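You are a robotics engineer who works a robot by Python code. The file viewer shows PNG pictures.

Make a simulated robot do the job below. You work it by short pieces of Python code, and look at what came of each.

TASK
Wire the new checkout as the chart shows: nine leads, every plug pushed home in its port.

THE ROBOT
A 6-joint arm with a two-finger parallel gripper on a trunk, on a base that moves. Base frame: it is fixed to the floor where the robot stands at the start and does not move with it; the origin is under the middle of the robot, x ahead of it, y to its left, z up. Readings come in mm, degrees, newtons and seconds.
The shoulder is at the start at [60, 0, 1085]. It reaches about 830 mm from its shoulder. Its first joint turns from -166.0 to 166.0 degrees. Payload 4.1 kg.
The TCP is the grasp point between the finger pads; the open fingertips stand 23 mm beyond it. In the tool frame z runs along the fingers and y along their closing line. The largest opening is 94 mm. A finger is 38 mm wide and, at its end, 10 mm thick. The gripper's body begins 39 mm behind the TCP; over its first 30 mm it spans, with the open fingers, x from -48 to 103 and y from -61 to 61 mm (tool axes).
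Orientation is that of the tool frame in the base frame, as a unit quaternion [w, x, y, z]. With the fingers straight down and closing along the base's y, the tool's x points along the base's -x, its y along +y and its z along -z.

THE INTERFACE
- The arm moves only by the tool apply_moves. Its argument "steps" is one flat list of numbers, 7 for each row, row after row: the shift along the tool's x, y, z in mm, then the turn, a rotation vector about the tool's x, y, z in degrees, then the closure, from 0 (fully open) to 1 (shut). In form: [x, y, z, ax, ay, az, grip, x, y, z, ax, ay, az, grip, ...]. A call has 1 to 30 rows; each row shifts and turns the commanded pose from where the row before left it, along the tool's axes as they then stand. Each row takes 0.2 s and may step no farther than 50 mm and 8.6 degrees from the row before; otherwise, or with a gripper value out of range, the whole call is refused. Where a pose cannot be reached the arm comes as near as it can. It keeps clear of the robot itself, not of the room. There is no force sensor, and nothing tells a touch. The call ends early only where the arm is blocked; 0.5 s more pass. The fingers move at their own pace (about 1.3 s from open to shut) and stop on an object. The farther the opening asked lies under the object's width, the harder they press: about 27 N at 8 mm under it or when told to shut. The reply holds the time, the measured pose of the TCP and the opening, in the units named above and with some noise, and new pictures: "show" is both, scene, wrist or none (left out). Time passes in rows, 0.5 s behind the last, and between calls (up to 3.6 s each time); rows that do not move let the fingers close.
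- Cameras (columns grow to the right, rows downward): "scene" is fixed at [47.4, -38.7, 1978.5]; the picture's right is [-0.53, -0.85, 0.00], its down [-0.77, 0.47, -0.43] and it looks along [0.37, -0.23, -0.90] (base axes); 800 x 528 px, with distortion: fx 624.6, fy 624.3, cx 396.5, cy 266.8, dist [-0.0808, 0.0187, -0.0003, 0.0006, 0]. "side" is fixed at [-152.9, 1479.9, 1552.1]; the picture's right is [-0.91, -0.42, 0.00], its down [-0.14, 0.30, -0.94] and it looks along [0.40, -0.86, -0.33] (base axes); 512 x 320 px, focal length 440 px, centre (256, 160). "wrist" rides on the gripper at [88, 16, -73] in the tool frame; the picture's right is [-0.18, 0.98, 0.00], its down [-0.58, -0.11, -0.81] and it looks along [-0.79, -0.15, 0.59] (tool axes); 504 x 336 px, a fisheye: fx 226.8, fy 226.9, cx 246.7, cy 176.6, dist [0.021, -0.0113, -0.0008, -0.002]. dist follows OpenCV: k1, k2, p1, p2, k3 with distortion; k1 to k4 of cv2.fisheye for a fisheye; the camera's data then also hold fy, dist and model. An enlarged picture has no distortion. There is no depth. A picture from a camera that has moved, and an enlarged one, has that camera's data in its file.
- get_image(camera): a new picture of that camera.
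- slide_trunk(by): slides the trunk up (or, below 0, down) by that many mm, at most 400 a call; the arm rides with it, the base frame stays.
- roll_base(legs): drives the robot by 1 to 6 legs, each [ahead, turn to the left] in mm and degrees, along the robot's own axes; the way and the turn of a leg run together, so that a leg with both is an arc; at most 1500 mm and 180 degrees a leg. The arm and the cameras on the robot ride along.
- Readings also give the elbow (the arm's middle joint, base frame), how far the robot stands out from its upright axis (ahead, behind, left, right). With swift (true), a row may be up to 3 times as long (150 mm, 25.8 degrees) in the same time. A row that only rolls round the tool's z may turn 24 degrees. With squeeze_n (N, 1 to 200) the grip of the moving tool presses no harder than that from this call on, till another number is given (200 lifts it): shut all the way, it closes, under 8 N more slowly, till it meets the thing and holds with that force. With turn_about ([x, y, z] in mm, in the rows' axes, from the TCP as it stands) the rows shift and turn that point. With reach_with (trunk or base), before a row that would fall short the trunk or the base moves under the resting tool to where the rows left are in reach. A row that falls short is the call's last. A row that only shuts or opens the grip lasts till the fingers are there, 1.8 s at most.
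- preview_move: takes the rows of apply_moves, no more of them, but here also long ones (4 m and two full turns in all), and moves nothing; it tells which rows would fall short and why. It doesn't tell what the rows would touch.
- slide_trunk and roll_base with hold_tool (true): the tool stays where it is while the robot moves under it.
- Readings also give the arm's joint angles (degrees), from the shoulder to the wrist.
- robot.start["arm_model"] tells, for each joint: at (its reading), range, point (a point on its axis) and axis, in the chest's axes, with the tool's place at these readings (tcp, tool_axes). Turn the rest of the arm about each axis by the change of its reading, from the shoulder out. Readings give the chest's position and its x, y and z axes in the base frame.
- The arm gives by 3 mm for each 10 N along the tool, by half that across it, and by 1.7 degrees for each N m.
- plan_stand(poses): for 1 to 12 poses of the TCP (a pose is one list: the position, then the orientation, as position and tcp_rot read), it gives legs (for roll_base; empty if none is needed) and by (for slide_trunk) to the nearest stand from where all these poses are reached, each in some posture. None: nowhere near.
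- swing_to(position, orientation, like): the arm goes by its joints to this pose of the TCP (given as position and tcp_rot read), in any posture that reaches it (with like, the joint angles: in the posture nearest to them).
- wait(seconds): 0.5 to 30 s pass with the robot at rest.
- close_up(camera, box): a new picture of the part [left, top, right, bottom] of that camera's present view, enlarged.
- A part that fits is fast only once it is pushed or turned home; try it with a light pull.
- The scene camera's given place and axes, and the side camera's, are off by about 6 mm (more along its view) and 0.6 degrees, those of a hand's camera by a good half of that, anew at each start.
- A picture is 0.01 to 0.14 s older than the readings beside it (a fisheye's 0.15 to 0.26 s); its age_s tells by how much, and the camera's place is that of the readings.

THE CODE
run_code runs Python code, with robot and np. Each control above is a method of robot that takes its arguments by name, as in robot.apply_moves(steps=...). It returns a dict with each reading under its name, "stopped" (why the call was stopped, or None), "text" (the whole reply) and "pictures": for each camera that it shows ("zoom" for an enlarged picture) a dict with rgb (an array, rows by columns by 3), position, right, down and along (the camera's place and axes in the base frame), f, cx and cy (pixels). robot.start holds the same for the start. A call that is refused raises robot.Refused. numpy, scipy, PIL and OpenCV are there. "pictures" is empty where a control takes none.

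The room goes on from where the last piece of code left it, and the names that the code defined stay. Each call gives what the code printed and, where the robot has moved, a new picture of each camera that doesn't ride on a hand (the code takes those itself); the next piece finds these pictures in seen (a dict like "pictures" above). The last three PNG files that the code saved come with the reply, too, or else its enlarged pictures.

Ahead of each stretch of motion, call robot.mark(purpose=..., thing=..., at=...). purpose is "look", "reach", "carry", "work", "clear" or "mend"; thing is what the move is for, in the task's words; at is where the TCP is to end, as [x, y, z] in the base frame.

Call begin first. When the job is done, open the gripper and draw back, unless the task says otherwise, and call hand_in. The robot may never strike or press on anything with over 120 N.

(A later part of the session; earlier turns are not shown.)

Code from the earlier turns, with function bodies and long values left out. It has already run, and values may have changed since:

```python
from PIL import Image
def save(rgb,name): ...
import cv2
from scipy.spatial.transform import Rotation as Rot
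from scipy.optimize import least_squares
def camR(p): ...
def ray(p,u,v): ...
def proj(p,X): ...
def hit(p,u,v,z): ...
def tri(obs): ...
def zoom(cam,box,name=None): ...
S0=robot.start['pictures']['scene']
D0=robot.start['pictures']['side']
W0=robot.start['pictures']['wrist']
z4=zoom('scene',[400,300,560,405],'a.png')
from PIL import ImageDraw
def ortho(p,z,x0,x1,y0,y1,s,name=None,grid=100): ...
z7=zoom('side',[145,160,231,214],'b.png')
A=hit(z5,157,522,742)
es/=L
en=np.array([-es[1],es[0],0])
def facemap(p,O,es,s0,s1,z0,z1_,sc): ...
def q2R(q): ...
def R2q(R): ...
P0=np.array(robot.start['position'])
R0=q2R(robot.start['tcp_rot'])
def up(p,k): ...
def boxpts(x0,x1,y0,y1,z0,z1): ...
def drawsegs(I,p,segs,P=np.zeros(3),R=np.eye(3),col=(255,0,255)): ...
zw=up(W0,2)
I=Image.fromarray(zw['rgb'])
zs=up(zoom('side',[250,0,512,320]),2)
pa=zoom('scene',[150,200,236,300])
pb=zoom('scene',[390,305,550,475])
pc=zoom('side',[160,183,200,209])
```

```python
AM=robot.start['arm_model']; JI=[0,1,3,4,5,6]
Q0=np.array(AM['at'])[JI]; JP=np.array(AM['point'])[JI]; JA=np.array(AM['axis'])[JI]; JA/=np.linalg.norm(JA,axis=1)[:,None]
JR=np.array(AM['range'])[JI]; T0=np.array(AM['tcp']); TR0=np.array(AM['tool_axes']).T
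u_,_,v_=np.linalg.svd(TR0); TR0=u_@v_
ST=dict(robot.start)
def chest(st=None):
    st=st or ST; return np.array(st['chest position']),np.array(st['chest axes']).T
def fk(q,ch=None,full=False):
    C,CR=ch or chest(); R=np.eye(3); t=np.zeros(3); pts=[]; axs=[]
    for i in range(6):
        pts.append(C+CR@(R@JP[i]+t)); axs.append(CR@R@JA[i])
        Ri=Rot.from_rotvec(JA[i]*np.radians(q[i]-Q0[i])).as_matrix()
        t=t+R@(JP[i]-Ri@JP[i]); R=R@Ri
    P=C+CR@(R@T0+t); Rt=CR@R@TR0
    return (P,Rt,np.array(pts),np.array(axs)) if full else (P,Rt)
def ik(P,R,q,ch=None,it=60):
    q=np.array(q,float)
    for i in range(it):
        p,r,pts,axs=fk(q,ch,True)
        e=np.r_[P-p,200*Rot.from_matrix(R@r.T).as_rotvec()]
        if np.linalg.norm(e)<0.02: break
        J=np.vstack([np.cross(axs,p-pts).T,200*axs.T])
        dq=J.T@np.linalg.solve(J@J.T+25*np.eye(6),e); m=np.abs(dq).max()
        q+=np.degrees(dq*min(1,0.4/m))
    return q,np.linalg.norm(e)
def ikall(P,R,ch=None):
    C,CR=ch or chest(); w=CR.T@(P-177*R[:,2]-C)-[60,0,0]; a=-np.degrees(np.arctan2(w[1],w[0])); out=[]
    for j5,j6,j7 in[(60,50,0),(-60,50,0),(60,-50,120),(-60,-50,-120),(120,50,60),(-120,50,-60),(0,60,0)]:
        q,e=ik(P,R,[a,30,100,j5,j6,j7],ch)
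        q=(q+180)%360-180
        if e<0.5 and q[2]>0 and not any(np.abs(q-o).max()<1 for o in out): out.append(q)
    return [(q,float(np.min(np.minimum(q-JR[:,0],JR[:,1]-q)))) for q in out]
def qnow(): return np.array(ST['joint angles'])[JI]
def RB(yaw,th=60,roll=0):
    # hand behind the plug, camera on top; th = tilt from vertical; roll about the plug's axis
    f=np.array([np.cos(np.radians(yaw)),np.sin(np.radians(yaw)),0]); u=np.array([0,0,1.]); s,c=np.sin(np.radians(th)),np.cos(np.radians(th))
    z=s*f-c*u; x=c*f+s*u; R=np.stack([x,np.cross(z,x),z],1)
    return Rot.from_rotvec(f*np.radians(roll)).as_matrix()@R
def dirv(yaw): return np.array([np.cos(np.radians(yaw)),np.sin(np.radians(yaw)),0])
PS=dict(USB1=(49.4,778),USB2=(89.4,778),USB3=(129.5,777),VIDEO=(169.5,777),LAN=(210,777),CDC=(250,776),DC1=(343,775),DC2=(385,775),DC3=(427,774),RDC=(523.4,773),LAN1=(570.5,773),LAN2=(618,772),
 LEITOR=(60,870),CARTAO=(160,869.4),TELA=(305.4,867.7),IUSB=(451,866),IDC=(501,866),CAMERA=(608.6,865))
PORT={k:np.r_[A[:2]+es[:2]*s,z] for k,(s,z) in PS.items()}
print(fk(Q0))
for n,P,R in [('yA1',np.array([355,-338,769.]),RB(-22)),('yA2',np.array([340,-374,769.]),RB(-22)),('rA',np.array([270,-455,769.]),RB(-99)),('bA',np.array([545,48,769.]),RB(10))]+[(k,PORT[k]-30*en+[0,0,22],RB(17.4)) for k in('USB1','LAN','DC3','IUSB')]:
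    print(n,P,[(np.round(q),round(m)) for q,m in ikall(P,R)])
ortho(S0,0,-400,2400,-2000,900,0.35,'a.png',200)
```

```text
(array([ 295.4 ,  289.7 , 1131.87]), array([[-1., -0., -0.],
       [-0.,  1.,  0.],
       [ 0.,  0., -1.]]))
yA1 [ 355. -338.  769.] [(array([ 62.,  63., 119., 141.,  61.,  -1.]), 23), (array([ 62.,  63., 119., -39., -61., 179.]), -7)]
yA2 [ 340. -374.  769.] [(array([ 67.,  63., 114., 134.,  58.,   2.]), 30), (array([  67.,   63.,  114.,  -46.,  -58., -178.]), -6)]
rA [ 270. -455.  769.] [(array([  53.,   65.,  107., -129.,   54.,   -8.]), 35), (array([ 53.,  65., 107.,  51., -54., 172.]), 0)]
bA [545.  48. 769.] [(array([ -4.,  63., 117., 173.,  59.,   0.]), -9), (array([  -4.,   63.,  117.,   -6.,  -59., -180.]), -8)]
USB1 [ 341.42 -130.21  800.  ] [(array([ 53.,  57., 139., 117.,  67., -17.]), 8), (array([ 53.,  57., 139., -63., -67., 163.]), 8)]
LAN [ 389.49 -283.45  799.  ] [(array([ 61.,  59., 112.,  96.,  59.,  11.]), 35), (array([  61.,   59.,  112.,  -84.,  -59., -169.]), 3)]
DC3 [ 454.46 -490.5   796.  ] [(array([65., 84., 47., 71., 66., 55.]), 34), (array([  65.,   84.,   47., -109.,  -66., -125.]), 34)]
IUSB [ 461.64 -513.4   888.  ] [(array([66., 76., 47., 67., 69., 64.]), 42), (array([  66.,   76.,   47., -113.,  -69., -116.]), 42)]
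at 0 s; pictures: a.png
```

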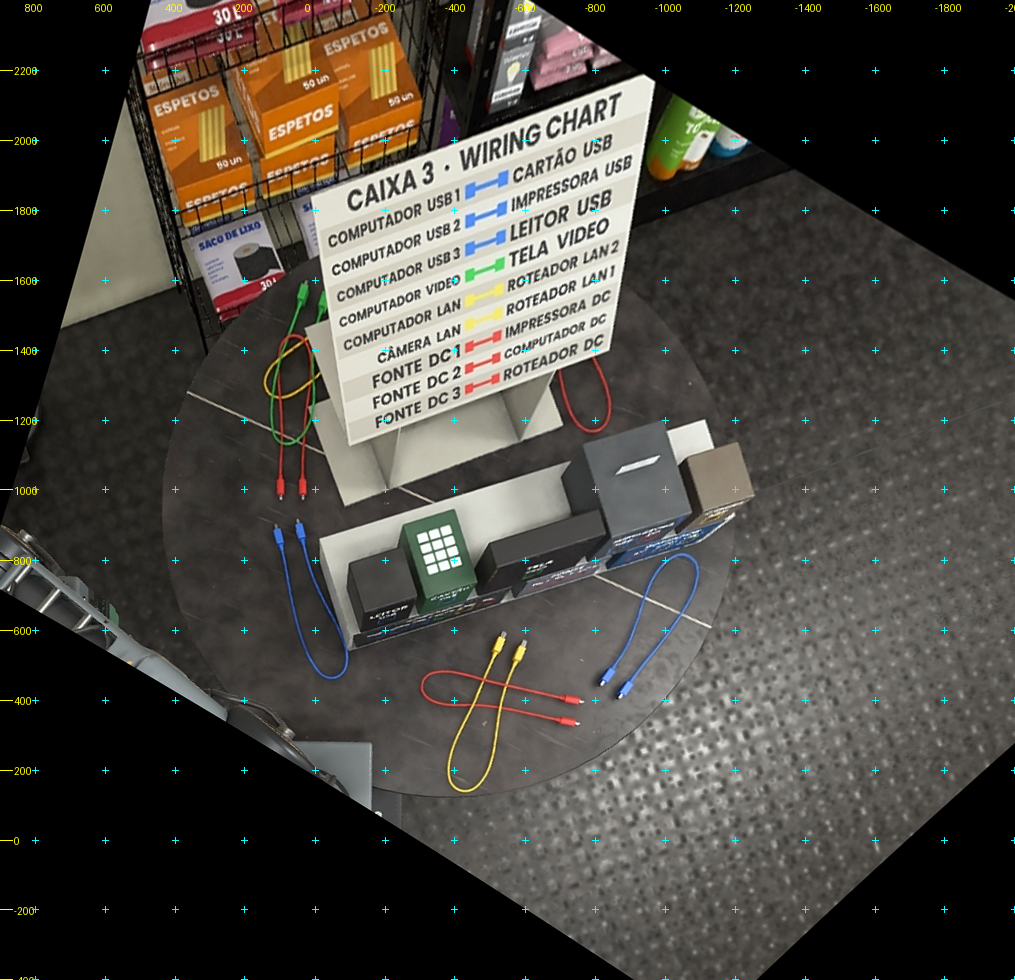

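```python
for i in range(4):
    r=robot.get_image(camera='wrist'); p=r['pictures']['wrist']; print(r.keys() if i==0 else '',p['position'],repr(list(p['along'])),r.get('position'),r.get('tcp_rot'))
r=robot.preview_move(steps=[0,0,10,0,0,0,0]); print(r)
print(R0.T@(W0['position']-P0), camR(W0)@R0)
```

```text
dict_keys(['stopped', 'text', 'taken', 'pictures']) [ 206.   305.6 1205.4] [np.float64(0.7925), np.float64(-0.148), np.float64(-0.5917)] None None
 [ 206.   305.6 1205.4] [np.float64(0.7925), np.float64(-0.148), np.float64(-0.5917)] None None
 [ 206.   305.6 1205.4] [np.float64(0.7925), np.float64(-0.148), np.float64(-0.5917)] None None
 [ 206.   305.6 1205.4] [np.float64(0.7925), np.float64(-0.148), np.float64(-0.5917)] None None
{'stopped': None, 'text': 'every row is in reach', 'every row is in reach': '', 'pictures': {}}
[ 88.55  17.2  -74.42] [[-0.18  0.98 -0.  ]
 [-0.58 -0.11 -0.81]
 [-0.79 -0.15  0.59]]
at 0 s; pictures: scene, side
```

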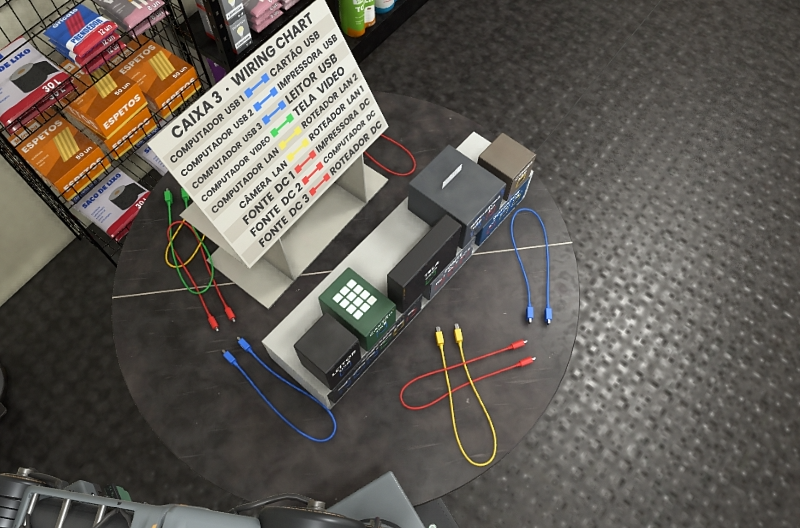

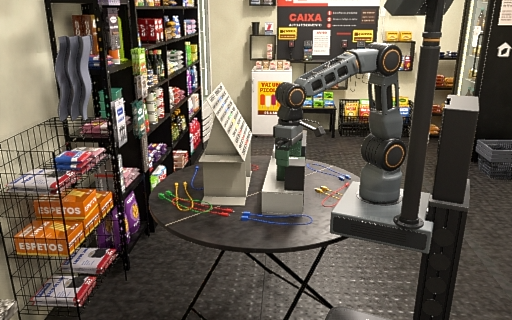

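```python
def snz(X):
    X=np.atleast_2d(X); d=X-A*[1,1,0]; return np.stack([d@es,d@en,d[:,2]],1).squeeze()
def xyz(s,n,z): return A*[1,1,0]+s*es+n*en+[0,0,z]
for n,a,b in [('BL',(248,268),(245,159)),('TL',(147,143),(206,98)),('TR',(325,-1),(221,83)),('BR',(388,125),(252,131))]:
    X,e=tri([(S0,*a),(D0,*b)]); print(n,X,e,snz(X))
CAMT=np.array([88.3,16.3,-73.2]); CAMR=camR(W0)@np.diag([-1.,1,-1]); u_,_,v_=np.linalg.svd(CAMR); CAMR=u_@v_
def toolpose(p):
    M=camR(p); u_,_,v_=np.linalg.svd(M); R=(u_@v_).T@CAMR
    return np.array(p['position'])-R@CAMT,R
def wimg(): return robot.get_image(camera='wrist')['pictures']['wrist']
def here(): return toolpose(wimg())
def ang(Ra,Rb): return np.degrees(Rot.from_matrix(Ra.T@Rb).magnitude())
from scipy.spatial.transform import Slerp
def dense(wps,blend=60):
    # wps: list of (P,R,grip); corners are rounded
    Ps=[np.array(w[0],float) for w in wps]; Rs=[w[1] for w in wps]; Gs=[w[2] for w in wps]
    Ls=[max(np.linalg.norm(Ps[i+1]-Ps[i]),5.5*ang(Rs[i],Rs[i+1]),1e-3) for i in range(len(wps)-1)]
    def at(i,t): return (Ps[i]+(Ps[i+1]-Ps[i])*t, Rs[i]@Rot.from_rotvec(t*Rot.from_matrix(Rs[i].T@Rs[i+1]).as_rotvec()).as_matrix(), Gs[i]+(Gs[i+1]-Gs[i])*t)
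    def mix(a,b,t): return (a[0]+(b[0]-a[0])*t,a[1]@Rot.from_rotvec(t*Rot.from_matrix(a[1].T@b[1]).as_rotvec()).as_matrix(),a[2]+(b[2]-a[2])*t)
    bl=[0]+[min(wps[i+1][3] if len(wps[i+1])>3 else blend,0.5*Ls[i],0.5*Ls[i+1]) for i in range(len(Ls)-1)]+[0]
    out=[]
    for i,Lx in enumerate(Ls):
        t0,t1=bl[i]/Lx,1-bl[i+1]/Lx
        for t in np.linspace(t0,t1,max(2,int((t1-t0)*Lx/4)+2)): out.append(at(i,t))
        if bl[i+1]>0:
            a,b,c=at(i,t1),at(i,1),at(i+1,bl[i+1]/Ls[i+1])
            for t in np.linspace(0,1,14)[1:-1]: out.append(mix(mix(a,b,t),mix(b,c,t),t))
    return out
def resample(D,v=42,w=7.5,v0=14,v1=8):
    ds=[0]+[max(np.linalg.norm(D[i+1][0]-D[i][0]),ang(D[i][1],D[i+1][1])*v/w) for i in range(len(D)-1)]
    s=np.cumsum(ds)+np.arange(len(D))*1e-7; Lx=s[-1]; acc=v*0.4
    sp=np.minimum(v,np.minimum(np.sqrt(min(v0,v)**2+2*acc*s),np.sqrt(min(v1,v)**2+2*acc*0.7*(Lx-s))))
    t=np.r_[0,np.cumsum(np.diff(s)/((sp[1:]+sp[:-1])/2))]; n=max(1,int(np.ceil(t[-1])))
    out=[]
    for tt in np.linspace(0,t[-1],n+1)[1:]:
        i=min(np.searchsorted(t,tt,side='right')-1,len(D)-2); f=min(1,(tt-t[i])/(t[i+1]-t[i])); a,b=D[i],D[i+1]
        out.append((a[0]+(b[0]-a[0])*f,a[1]@Rot.from_rotvec(f*Rot.from_matrix(a[1].T@b[1]).as_rotvec()).as_matrix(),a[2]+(b[2]-a[2])*f))
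    return out
def rows(start,poses):
    P,R=start[0],start[1]; out=[]
    for p,r,g in poses:
        out+=list(R.T@(p-P))+list(np.degrees(Rot.from_matrix(R.T@r).as_rotvec()))+[float(np.clip(g,0,1))]; P,R=p,r
    return [float(x) for x in out]
def G(gap): return 1-gap/94
ZT=740.
def boxd(X,lo,hi):
    d=np.maximum(np.array(lo)-X,X-np.array(hi)); return np.linalg.norm(np.maximum(d,0),axis=1)+np.minimum(d.max(1),0)
TC=np.array([600,-255.])
def envd(X):
    Y=np.atleast_2d(snz(X)); d={}
    d['table']=np.maximum(X[:,2]-ZT,np.linalg.norm(X[:,:2]-TC,axis=1)-505)
    d['rack']=np.minimum.reduce([boxd(Y,(0,0,700),(665,172,838)),boxd(Y,(19,0,800),(101,85,946)),boxd(Y,(119,0,800),(201,125,925)),boxd(Y,(222,0,800),(390,55,967)),boxd(Y,(410,0,800),(540,145,938)),boxd(Y,(566,0,800),(650,85,920))])
    ds=[boxd(Y,(70,275,700),(480,420,930))]
    for f in np.linspace(0,1,12): ds.append(boxd(Y,(25,240+f*165,925),(500,425,935+f*290)))
    d['chart']=np.minimum.reduce(ds)
    return d
def handpts(gap):
    h=gap/2; pts=[]
    for sy in(-1,1):
        for x in(-19,0,19):
            pts+=[(x,sy*h,23,0),(x,sy*(h+10),23,0),(x,sy*(h+15),-10,0),(x,sy*(h+15),-39,0)]
        for x in(-27,27):
            for z in(-39,-65,-95): pts+=[(x,sy*56,z,0),(x,sy*28,z,0)]
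        pts+=[(-48,sy*22,-53,0),(-48,sy*22,-90,0)]
    pts+=[(96,16,-78,20),(65,16,-92,10),(0,0,-110,40),(0,0,-145,42),(0,0,-177,52)]
    return np.array(pts,float)
def check(poses,q=None,ch=None,verbose=True):
    q=qnow() if q is None else q; worst={}; qs=[]; emax=0
    for k,(P,R,g) in enumerate(poses):
        q,e=ik(P,R,q,ch); qs.append(q); emax=max(emax,e)
        H=handpts(94*(1-g)); X=P+H[:,:3]@R.T; rad=H[:,3]
        _,_,pts,_=fk(q,ch,True); el,wr=pts[2],pts[4]
        arm=np.vstack([np.linspace(wr,pts[3],6),np.linspace(el,pts[1],6)]); X=np.vstack([X,arm]); rad=np.r_[rad,[45]*6,[60]*6]
        for n,d in envd(X).items():
            d=d-rad; i=d.argmin()
            if n not in worst or d[i]<worst[n][0]: worst[n]=(round(float(d[i]),1),k,int(i))
    qs=np.array(qs); mar=np.minimum(qs-JR[:,0],JR[:,1]-qs).min(0); dq=np.abs(np.diff(qs,axis=0)).max(0) if len(qs)>1 else 0
    if verbose: print('rows',len(poses),'clear',worst,'ikerr %.1f'%emax,'margin',np.round(mar),'maxstep',np.round(dq),'end',np.round(qs[-1]))
    return qs,worst,mar.min(),emax
P,R=here(); print(P,R)
GR=0.
Pg=np.array([345,-334,900.]); Rg=RB(-22)
qg=[q for q,m in ikall(Pg,Rg) if q[4]>0][0]; print(qg)
for t in np.linspace(0,1,7):
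    p,r=fk(qnow()+(qg-qnow())*t); print(p,r[:,2],r[:,0])
JD=[(*fk(qnow()+(qg-qnow())*t),G(94-50*t)) for t in np.linspace(0,1,100)]
check(resample(JD));
```

```text
BL [609.66 -65.91 958.29] [3.9, 3.9] [ 68.34 245.19 958.29]
TL [ 754.86  -17.12 1207.54] [6.9, 6.9] [  65.26  398.34 1207.54]
TR [ 900.97 -408.4  1197.47] [11.3, 11.3] [ 482.34  420.61 1197.47]
BR [ 754.55 -450.03  963.62] [9.0, 9.0] [478.22 268.44 963.62]
[ 294.3  289.3 1132.2] [[-1.  0. -0.]
 [-0.  1. -0.]
 [-0.  0. -1.]]
[ 62.88  36.58 133.   134.32  52.4    8.59]
[ 295.43  289.55 1131.82] [-0. -0. -1.] [-1.  0.  0.]
[ 341.05  248.28 1083.13] [-0.26  0.25 -0.93] [-0.88  0.34  0.33]
[ 399.57  193.41 1051.94] [-0.21  0.6  -0.77] [-0.58  0.56  0.59]
[ 462.13  101.84 1026.77] [ 0.14  0.79 -0.59] [-0.2   0.61  0.77]
[495.65 -36.01 996.46] [ 0.59  0.66 -0.46] [0.15 0.47 0.87]
[ 461.74 -198.1   954.22] [ 0.88  0.21 -0.43] [0.4  0.19 0.9 ]
[ 345. -334.  900.] [ 0.8  -0.32 -0.5 ] [ 0.46 -0.19  0.87]
rows 30 clear {'table': (132.0, 29, 27), 'rack': (-22.8, 25, 1), 'chart': (70.5, 17, 27)} ikerr 0.0 margin [101.  81.  14.  30.  46. 122.] maxstep [5. 1. 1. 5. 1. 2.] end [ 63.  37. 133. 134.  52.   9.]
at 0 s; pictures: none, as the robot has not moved
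```

```python
def plan(wps,v=42,w=7.5,v0=14,v1=8,blend=60,start=None,g0=None):
    P,R=start or here()
    poses=resample(dense([(P,R,GR if g0 is None else g0)]+list(wps),blend),v,w,v0,v1)
    return (P,R),poses
LOG=[]
def upd(r):
    for k,v in r.items():
        if k!='pictures': ST[k]=v
def run(st,poses,quiet=False,**kw):
    global GR,CMD
    cur=st
    n=int(np.ceil(len(poses)/30)); k=int(np.ceil(len(poses)/n))
    for i in range(0,len(poses),k):
        part=poses[i:i+k]; r=robot.apply_moves(steps=rows(cur,part),**kw); upd(r); cur=part[-1]; GR=float(part[-1][2])
        if r['stopped']: print('STOPPED',r['text']); break
    CMD=(cur[0],cur[1]); P,R=here()
    LOG.append((P,R,dict(ST)))
    if not quiet: print('at',P,'err',P-cur[0],'rot err %.2f'%ang(R,cur[1]),'gap',ST['finger_gap'],'q',qnow(),'t',ST['time'],'trunk',ST['trunk travel left (down, up)'])
    return r
def go(wps,minclear=-0.5,**kw):
    rk={k:kw.pop(k) for k in('squeeze_n',) if k in kw}
    st,poses=plan(wps,**kw); qs,worst,mar,emax=check(poses)
    assert mar>0.5 and emax<1, 'posture'
    assert min(v[0] for v in worst.values())>minclear, 'clearance'
    return run(st,poses,**rk)
W1=[(np.array([315,40,1070.]),RB(100,22),G(70),150),(np.array([335,-215,935.]),RB(28,48),G(44))]
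st,poses=plan(W1); qs,*_=check(poses); print(np.round(qs))
print(robot.preview_move(steps=rows(st,poses))['text'])
```

```text
rows 23 clear {'table': (165.5, 22, 0), 'rack': (15.5, 19, 35), 'chart': (233.8, 15, 35)} ikerr 0.0 margin [104.  71.   5.  91.  47. 111.] maxstep [7. 5. 4. 5. 2. 4.] end [ 60.  24. 134.  73.  51.  28.]
[[-49.  -0. 112.   1.  68.  52.]
 [-46.  -2. 115.   3.  67.  55.]
 [-42.  -5. 119.   6.  66.  57.]
 [-37.  -7. 122.   8.  65.  58.]
 [-33.  -9. 125.  10.  64.  60.]
 [-28. -10. 128.  13.  64.  61.]
 [-22. -12. 130.  15.  64.  61.]
 [-16. -13. 132.  17.  63.  61.]
 [-10. -13. 134.  19.  63.  61.]
 [ -4. -13. 136.  22.  62.  61.]
 [  3. -13. 138.  24.  61.  59.]
 [  9. -12. 139.  27.  60.  57.]
 [ 16. -11. 141.  30.  59.  55.]
 [ 23.  -8. 142.  34.  57.  52.]
 [ 30.  -5. 142.  38.  55.  48.]
 [ 36.  -2. 142.  43.  53.  44.]
 [ 41.   3. 142.  48.  52.  40.]
 [ 46.   7. 141.  53.  51.  36.]
 [ 51.  12. 140.  58.  51.  33.]
 [ 55.  16. 138.  63.  51.  31.]
 [ 58.  20. 136.  68.  51.  29.]
 [ 59.  23. 135.  71.  51.  29.]
 [ 60.  24. 134.  73.  51.  28.]]
every row is in reach
at 0 s; pictures: scene, side
```

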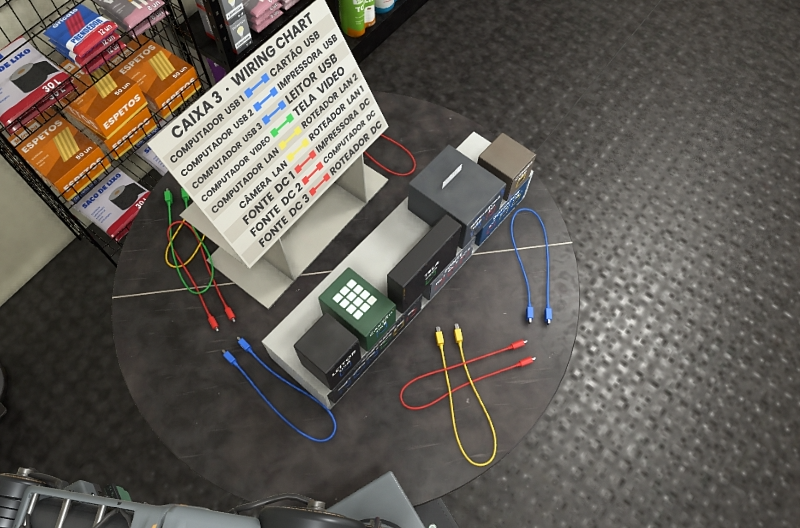

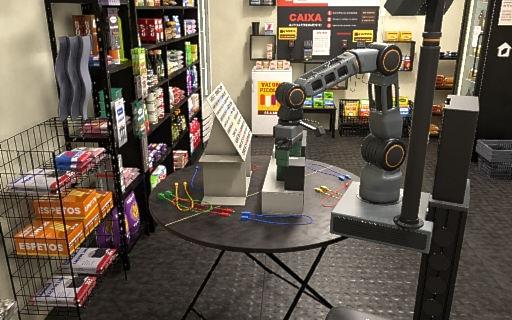

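```python
PCOL={k:('b' if k in('USB1','USB2','USB3','LEITOR','CARTAO','IUSB') else 'g' if k in('VIDEO','TELA') else 'y' if k in('LAN','LAN1','LAN2','CAMERA') else 'r') for k in PORT}
def colness(im,c):
    im=im.astype(np.float32); r,g,b=im[...,0],im[...,1],im[...,2]
    return {'b':b-(r+g)/2,'g':g-(r+b)/2,'y':(r+g)/2-b,'r':r-(g+b)/2}[c]
def full(cam): return robot.get_image(camera=cam)['pictures'][cam]
def zoomat(cam,X,rad,pf=None,minw=None):
    pf=pf or full(cam); H,W=pf['rgb'].shape[:2]
    pts=np.array(X)+rad*np.array([[1,0,0],[-1,0,0],[0,1,0],[0,-1,0],[0,0,1],[0,0,-1]]); uv=proj(pf,pts); c=proj(pf,X)[0]
    if not(2<c[0]<W-2 and 2<c[1]<H-2): return None
    h=max(np.abs(uv-c).max(),(minw or H/6)/2)
    return zoom(cam,[max(0,c[0]-h),max(0,c[1]-h),min(W,c[0]+h),min(H,c[1]+h)])
def patch(p,O,ex,ey,hx,hy,sc):
    xs=(np.arange(int(2*hx*sc)+1)/sc-hx); ys=(hy-np.arange(int(2*hy*sc)+1)/sc)
    Y,X=np.meshgrid(ys,xs,indexing='ij')
    uv=proj(p,O+X.ravel()[:,None]*ex+Y.ravel()[:,None]*ey).astype(np.float32)
    return cv2.remap(p['rgb'],uv[:,0].reshape(X.shape),uv[:,1].reshape(X.shape),cv2.INTER_CUBIC)
EZ=np.array([0,0,1.])
FW,FH=27.6,21.6
def frametpl(sc,w=FW,h=FH):
    xs=np.arange(int(34*sc)+1)/sc-17; ys=np.arange(int(28*sc)+1)/sc-14; Y,X=np.meshgrid(ys,xs,indexing='ij')
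    d=np.maximum(np.abs(X)-w/2,np.abs(Y)-h/2); return np.exp(-(d/0.9)**2).astype(np.float32)
def findport(p,k,X=None,rng=(8,12)):
    sc=6; X=PORT[k] if X is None else X
    im=patch(p,X,es,EZ,17+rng[0],14+rng[1],sc); c=colness(im,PCOL[k]); best=None
    for hs in(0.96,1,1.04):
        m=cv2.matchTemplate(c,frametpl(sc,FW,FH*hs),cv2.TM_CCOEFF_NORMED); _,mx,_,(j,i)=cv2.minMaxLoc(m)
        if best is None or mx>best[0]: best=(mx,j,i,m,hs)
    mx,j,i,m,hs=best
    if not(0<i<m.shape[0]-1 and 0<j<m.shape[1]-1): return None,0,im
    dj=(m[i,j-1]-m[i,j+1])/(2*(m[i,j-1]-2*m[i,j]+m[i,j+1])); di=(m[i-1,j]-m[i+1,j])/(2*(m[i-1,j]-2*m[i,j]+m[i+1,j]))
    ds=(j+dj)/sc-rng[0]; dz=rng[1]-(i+di)/sc
    im=im.copy(); cv2.drawMarker(im,(int(j+17*sc),int(i+14*sc)),(255,255,255),cv2.MARKER_CROSS,12); cv2.putText(im,'%s %.2f'%(k,mx),(2,12),0,0.45,(255,255,0))
    return X+ds*es+dz*EZ,mx,im
OBS=[]  # (camera, view id, landmark, camera position, ray)
VID=0
def mosaic(ims,ncol,name):
    h=max(i.shape[0] for i in ims); w=max(i.shape[1] for i in ims); nr=int(np.ceil(len(ims)/ncol)); M=np.zeros((nr*h,ncol*w,3),np.uint8)
    for n,i in enumerate(ims): M[n//ncol*h:n//ncol*h+i.shape[0],n%ncol*w:n%ncol*w+i.shape[1]]=i
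    save(M,name)
def seeports(cam,keys=None,name='ports.png',thr=0.6,rng=(8,12),maxd=2000):
    global VID; VID+=1; pf=full(cam); ims=[]; out={}
    for k in keys or PORT:
        if np.linalg.norm(PORT[k]-pf['position'])>maxd: continue
        try: p=zoomat(cam,PORT[k],34,pf)
        except robot.Refused as e: p=None
        if p is None: continue
        X,sc,im=findport(p,k,rng=rng); ims.append(im)
        if X is not None and sc>thr:
            d=X-p['position']; OBS.append(dict(cam=cam,vid=VID,k=k,o=np.array(p['position']),d=d/np.linalg.norm(d),R=camR(pf))); out[k]=np.round(snz(X)[[0,2]],1).tolist()
    if ims and name: mosaic(ims,6 if len(ims)>8 else 4,name)
    return out
print(seeports('scene',thr=0.45))
```

```text
{'USB1': [49.3, 778.9], 'USB2': [89.3, 778.8], 'USB3': [129.3, 778.3], 'VIDEO': [169.3, 778.0], 'LAN': [209.4, 777.3], 'CDC': [249.5, 776.8], 'DC1': [342.7, 775.6], 'DC2': [384.8, 775.1], 'DC3': [426.9, 774.7], 'RDC': [523.1, 773.9], 'LAN1': [570.2, 773.4], 'LAN2': [617.6, 772.8], 'LEITOR': [59.9, 871.4], 'CARTAO': [160.0, 869.8], 'TELA': [305.1, 868.6], 'IUSB': [450.4, 866.7], 'IDC': [500.5, 866.6], 'CAMERA': [608.2, 864.9]}
at 0 s; pictures: ports.png
```

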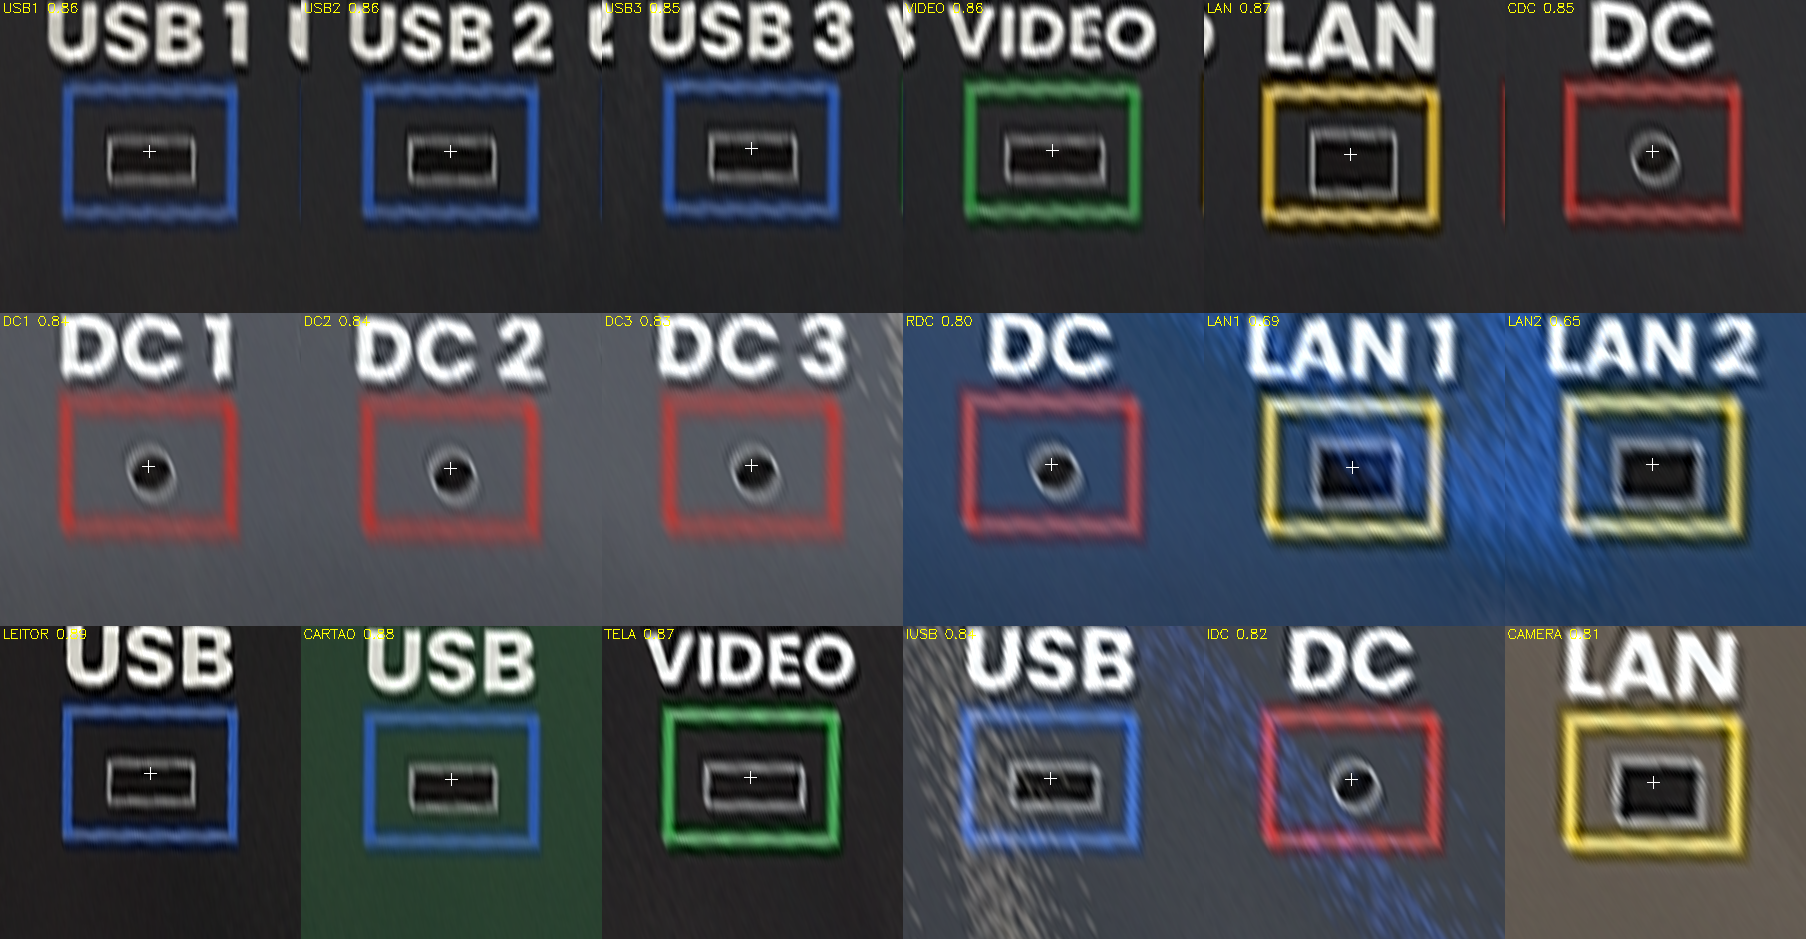

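```python
robot.mark(purpose='reach',thing='front yellow LAN lead, first plug',at=[355,-338,769])
W1=[(np.array([312,35,1070.]),RB(100,22),G(70),150),(np.array([325,-225,930.]),RB(25,50),G(44))]
r=go(W1); print(r['text'])
V={}; V[1]=wimg(); save(up(V[1],2)['rgb'],'a.png')
print(seeports('wrist',name='b.png',rng=(12,25)))
```

```text
rows 24 clear {'table': (160.7, 23, 0), 'rack': (23.6, 19, 35), 'chart': (240.4, 16, 35)} ikerr 0.0 margin [101.  70.   4.  88.  47. 111.] maxstep [7. 5. 4. 5. 2. 4.] end [ 63.  26. 134.  76.  52.  25.]
at [ 322.44 -227.34  930.98] err [-2.56 -2.34  0.98] rot err 0.28 gap 48.0 q [ 63.5  25.9 134.1  75.2  52.2  25.5] t 5.7 trunk [-515.0, 75.0]
time: 5.7
position: [324.9, -227.7, 931.0]
tcp_rot: [-0.09, 0.886, 0.196, 0.41]
finger_gap: 48.0
joint angles: [63.5, 25.9, 0.0, 134.1, 75.2, 52.2, 25.5]
elbow: [134.1, -151.8, 1348.9]
joints allow a turn about the tool's z of: [140.0, -190.0]
trunk travel left (down, up): [-515.0, 75.0]
robot x, y, heading: [-1.3, -0.3, -0.2]
stands out: [365.0, 255.0, 268.0, 347.0]
chest position: [0.8, 0.8, 1084.0]
chest axes: [[1.0, 0.0, 0.0], [0.0, 1.0, 0.0001], [0.0, -0.0001, 1.0]]
{'LEITOR': [62.6, 894.4]}
at 6 s; pictures: scene, side, a.png
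```

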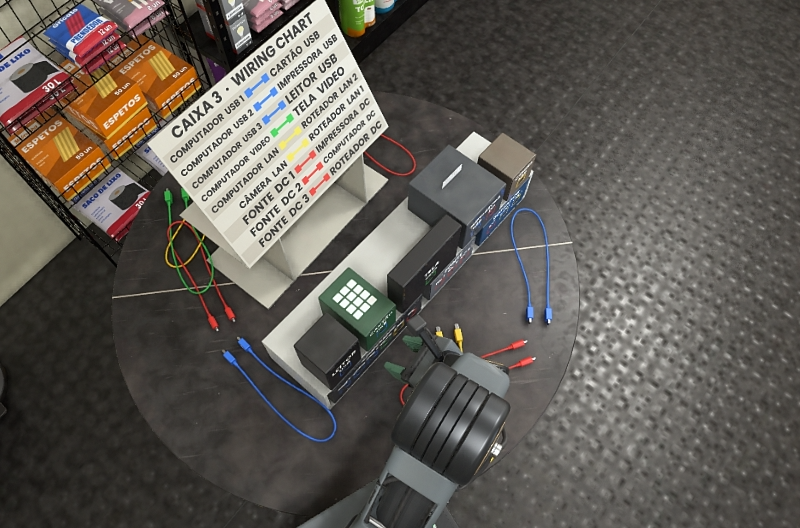

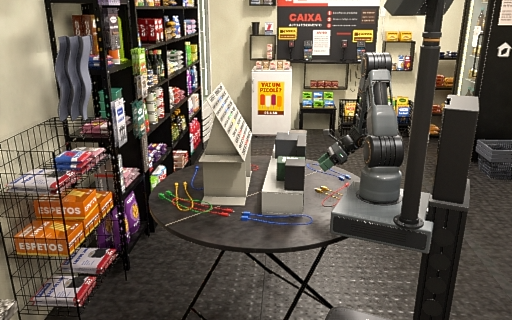

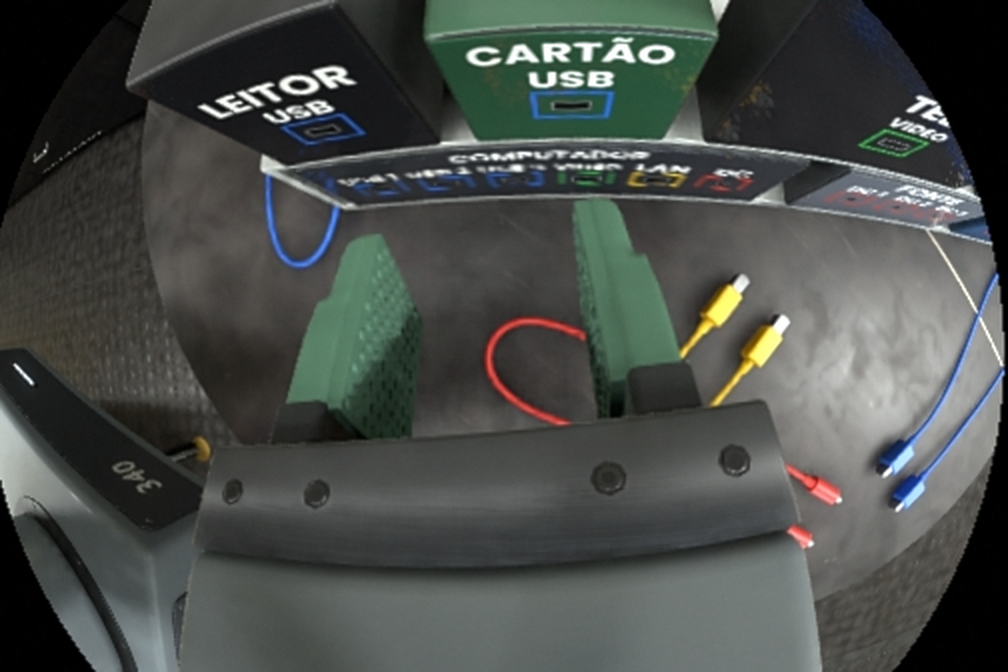

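View /workdir/runs/start0/b.png

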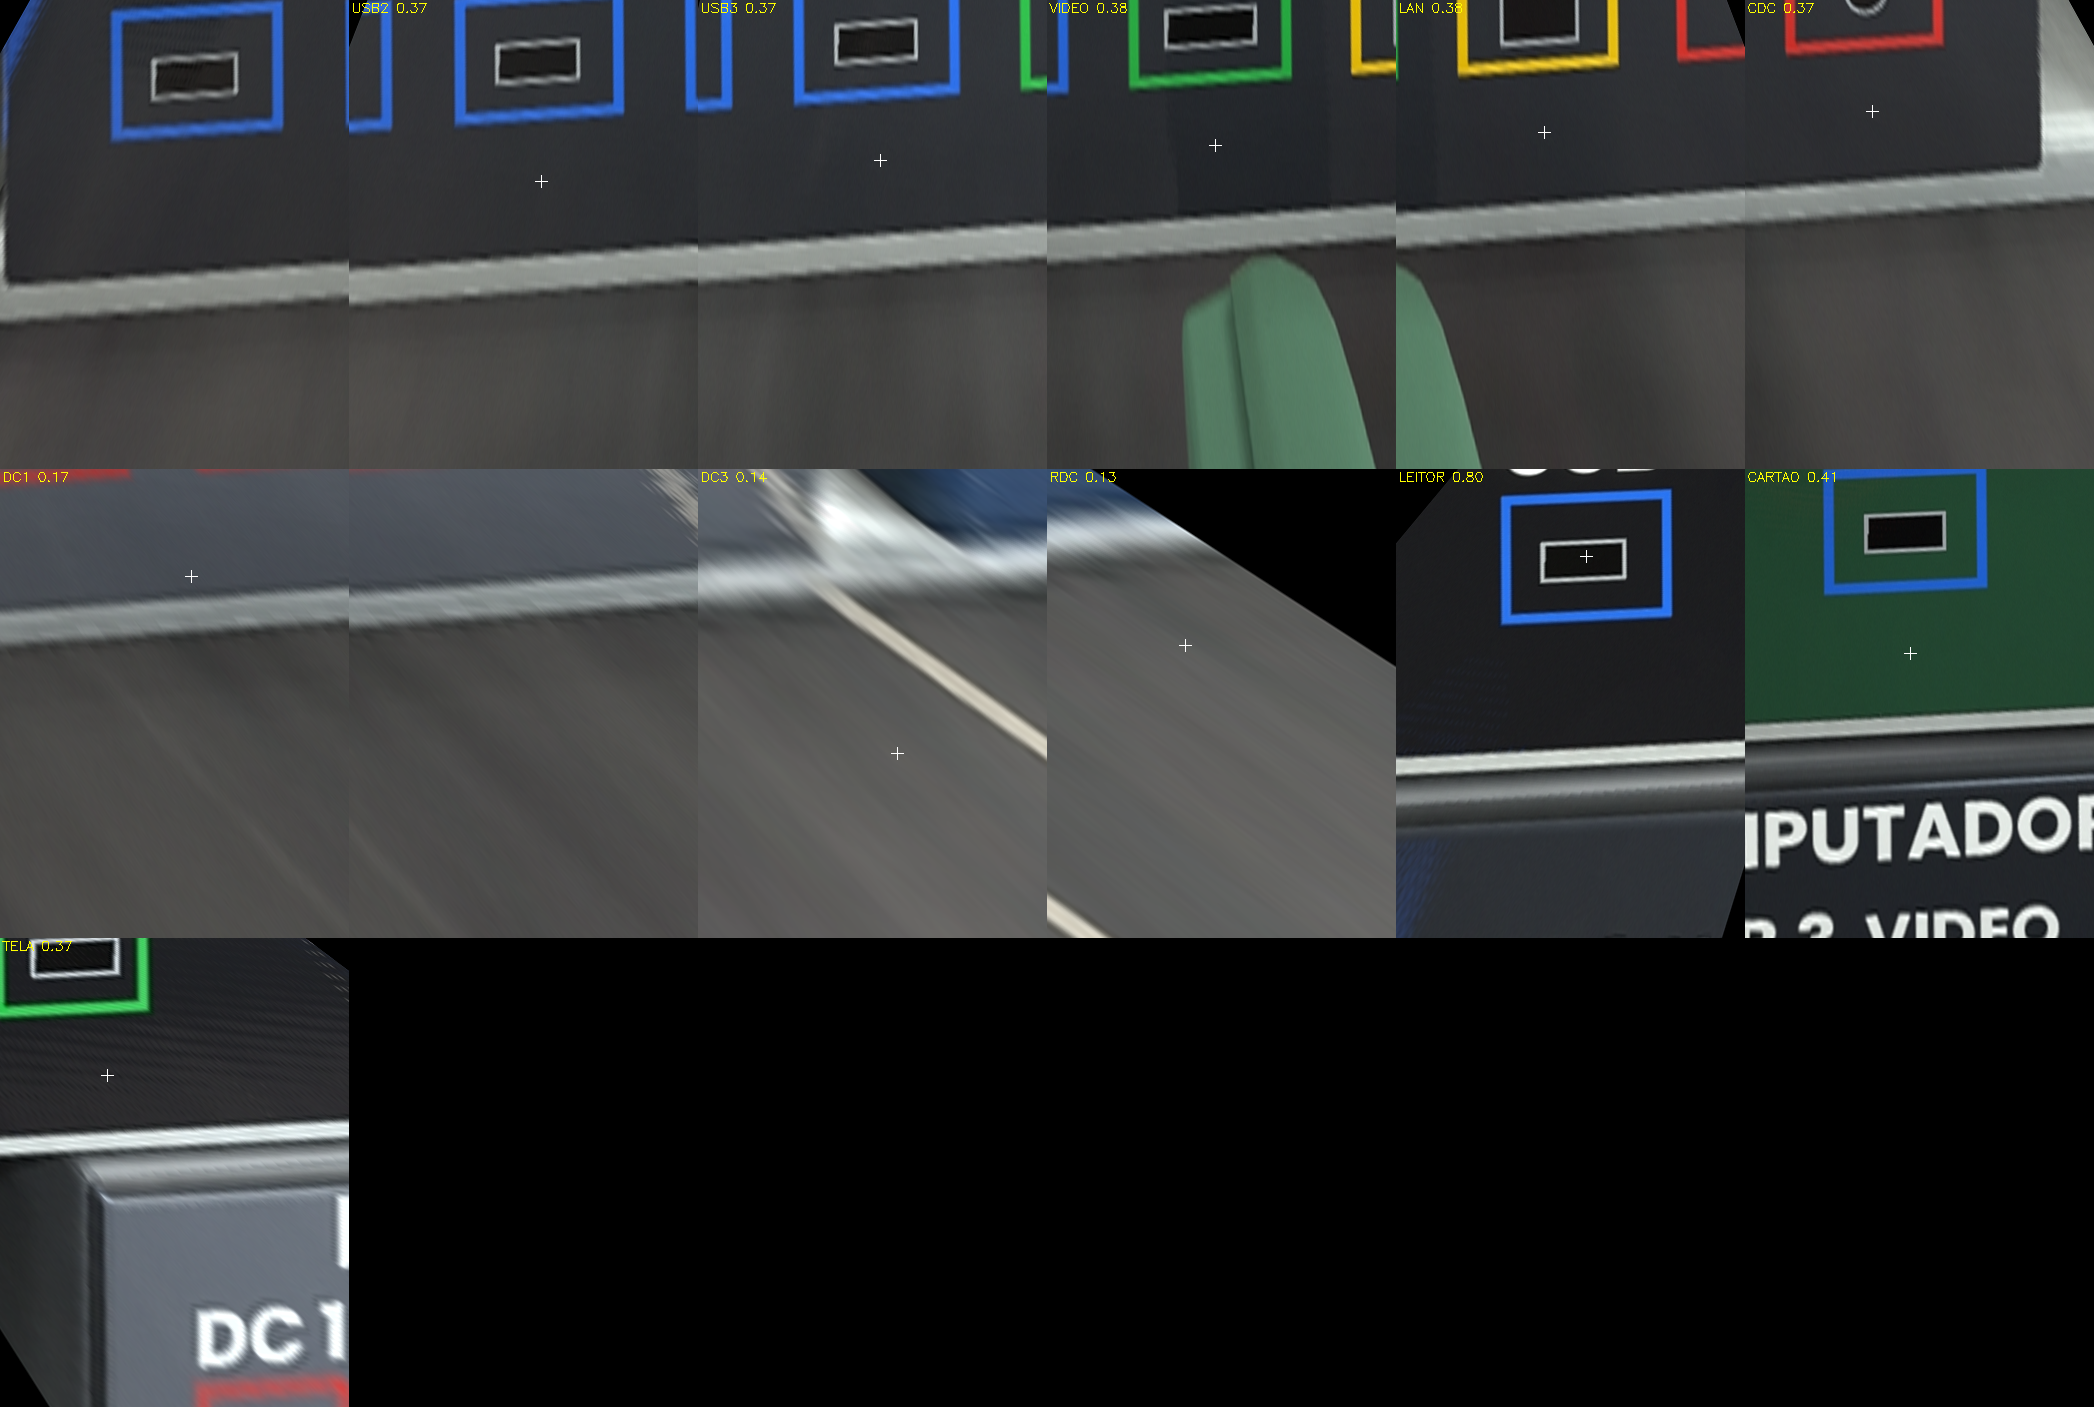

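```python
OBS=[o for o in OBS if o['cam']=='scene']
p2=up(V[1],2)
for k,uv in [('CARTAO',(572,104)),('LEITOR',(323,129)),('TELA',(893,143)),('LAN',(657,180)),('CDC',(722,183))]:
    X,e=tri([(p2,*uv),(S0,*proj(S0,PORT[k])[0])]); print(k,snz(X),e, proj(p2,PORT[k]))
for uv,uv2 in [((725,303),(197,187)),((765,342),(289,174))]:
    print(tri([(p2,*uv),(z4,*uv2)]))
p=wimg(); print(toolpose(p)[0],p['position'],V[1]['position'],p['age_s'])
zz=zoom('wrist',[340,125,410,195],'a.png')
```

```text
CARTAO [154.26  -6.02 905.  ] [4.3, 4.3] [[576.33 137.34]]
LEITOR [ 58.28  -0.65 888.52] [4.1, 4.1] [[344.32 151.02]]
TELA [288.95  -4.68 904.73] [5.2, 5.2] [[874.92 174.22]]
LAN [189.99 -17.64 862.37] [4.3, 4.3] [[652.83 199.09]]
CDC [208.33 -28.94 904.14] [2.0, 2.0] [[714.39 203.76]]
(array([ 378.75, -354.01,  712.96]), [6.4, 6.4])
(array([ 358.42, -384.59,  736.66]), [7.5, 7.5])
[ 322.44 -227.34  930.98] [ 330.3 -241.4 1045.7] [ 330.3 -241.4 1045.7] 0.173
at 6 s; pictures: a.png
```

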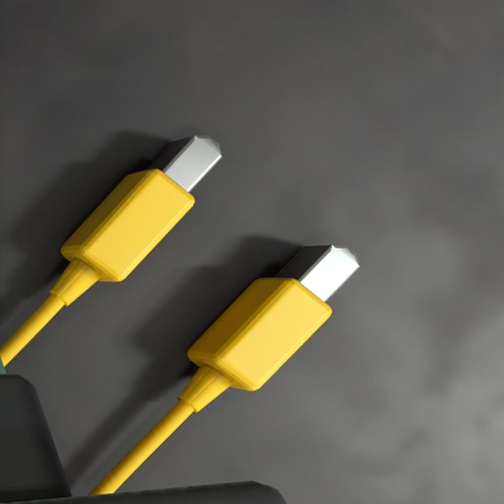

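```python
print(q2R(ST['tcp_rot']).T@(V[1]['position']-ST['position']), fk(qnow())[0])
KEYS=list(PORT); UPPER={'LEITOR','CARTAO','TELA','IUSB','IDC','CAMERA'}
A_0,es_0,en_0=A.copy(),es.copy(),en.copy()
for k in KEYS: PORT[k]=xyz(PS[k][0],6+PS[k][0]*0.016,PS[k][1])
print(seeports('wrist',name='b.png',rng=(10,16)))
CAL=dict(scene=np.zeros(6),wrist=np.zeros(6),side=np.zeros(6))
EXTRA={}  # free landmarks
def ba(sv=(0.4,0.05),verbose=True):
    global A,es,en,YAW,ZLO,ZHI,BAX,VIEWD
    ex=list(EXTRA); vids=sorted({o['vid'] for o in OBS}); vi={v:i for i,v in enumerate(vids)}
    n0=4+18+18; 
    x0=np.r_[0,17.4,778,870,[PS[k][0] for k in KEYS],np.zeros(18),np.array([EXTRA[k] for k in ex]).ravel(),np.zeros(6*len(vids))]
    O=np.array([o['o'] for o in OBS]); D=np.array([o['d'] for o in OBS]); RC=np.array([o['R'] for o in OBS])
    ci=np.array([['scene','wrist','side'].index(o['cam']) for o in OBS]); li=np.array([(KEYS+ex).index(o['k']) for o in OBS]); vv=np.array([vi[o['vid']] for o in OBS])
    sg=np.array([o.get('sg',0.2) for o in OBS]); Dc=np.einsum('nij,nj->ni',RC,D)
    isup=np.array([k in UPPER for k in KEYS])
    def marks(x):
        e_n=dirv(x[1]); e_s=np.array([e_n[1],-e_n[0],0]); Ao=A_0*[1,1,0]+x[0]*en_0
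        return np.vstack([Ao+x[4:22,None]*e_s+np.where(isup,x[3],x[2])[:,None]*EZ,x[n0:n0+3*len(ex)].reshape(-1,3)]),Ao,e_s,e_n
    def res(x,raw=False):
        X=marks(x)[0]; c=x[22:40].reshape(3,6); vd=x[n0+3*len(ex):].reshape(-1,6); t=c[ci,:3]+vd[vv,:3]; r=np.radians(c[ci,3:]+vd[vv,3:])
        Y=np.einsum('nij,nj->ni',RC,X[li]-O)-t; d=Dc+np.cross(r,Dc); d/=np.linalg.norm(d,axis=1)[:,None]
        e=np.cross(Y,d)
        if raw: return np.linalg.norm(e,axis=1)
        e=e/np.hypot(sg,np.linalg.norm(Y,axis=1)*1.5e-4)[:,None]
        return np.r_[e.ravel(),(c/np.array([[5,5,8,.5,.5,.5],[2.5,2.5,3.5,.3,.3,.3],[5,5,8,.5,.5,.5]])).ravel(),(vd/np.array([sv[0]]*3+[sv[1]]*3)).ravel()]
    s=least_squares(res,x0,loss='soft_l1',f_scale=2.5,x_scale='jac'); x=s.x; BAX=x
    X,Ao,e_s,e_n=marks(x); A=Ao+[0,0,742]; es,en=e_s,e_n; YAW,ZLO,ZHI=x[1:4]
    for i,k in enumerate(KEYS): PORT[k]=X[i]
    for i,k in enumerate(ex): EXTRA[k]=X[18+i]
    for i,c in enumerate(['scene','wrist','side']): CAL[c]=x[22+6*i:28+6*i]
    VIEWD={v:x[n0+3*len(ex):].reshape(-1,6)[vi[v]] for v in vids}
    sd=np.sqrt(np.diag(np.linalg.pinv(s.jac.T@s.jac))); e=res(x,True)
    if verbose:
        print('n,yaw,zlo,zhi',x[:4],'sd',sd[:4]); print('s',x[4:22]); print('cal',CAL,'sd wrist',sd[28:34]); print('extra',EXTRA)
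        for v in vids: print(v,OBS[list(vv).index(vi[v])]['cam'],VIEWD[v],'res %.2f max %.2f'%(e[vv==vi[v]].mean(),e[vv==vi[v]].max()))
ba()
```

```text
[ 86.83  14.84 -74.92] [ 325.35 -226.86  930.75]
{'USB1': [44.2, 783.3], 'USB2': [86.0, 784.1], 'USB3': [127.8, 784.4], 'VIDEO': [169.4, 785.3], 'LAN': [211.0, 785.7], 'CDC': [252.5, 786.4], 'DC1': [349.0, 787.6], 'DC2': [392.2, 788.3], 'LEITOR': [54.3, 880.3], 'CARTAO': [158.3, 881.5], 'TELA': [308.0, 883.5]}
n,yaw,zlo,zhi [  1.73  18.21 799.69 890.22] sd [2.6  0.28 4.71 4.13]
s [ 48.99  88.3  127.68 166.96 206.32 245.67 337.15 378.48 419.73 514.13 560.29 606.68  58.9  157.22 299.78 442.28 491.55 596.81]
cal {'scene': array([-3.3 , -1.16,  0.56,  0.32, -0.18, -0.85]), 'wrist': array([ 0.3 ,  0.8 ,  0.19,  0.21, -0.48,  0.13]), 'side': array([-0., -0.,  0., -0., -0., -0.])} sd wrist [2.37 2.34 3.39 0.15 0.15 0.27]
extra {}
1 scene [-0.02 -0.01  0.    0.   -0.   -0.01] res 0.05 max 0.08
3 wrist [ 0.01  0.02  0.    0.01 -0.01  0.  ] res 0.04 max 0.09
at 6 s; pictures: b.png
```

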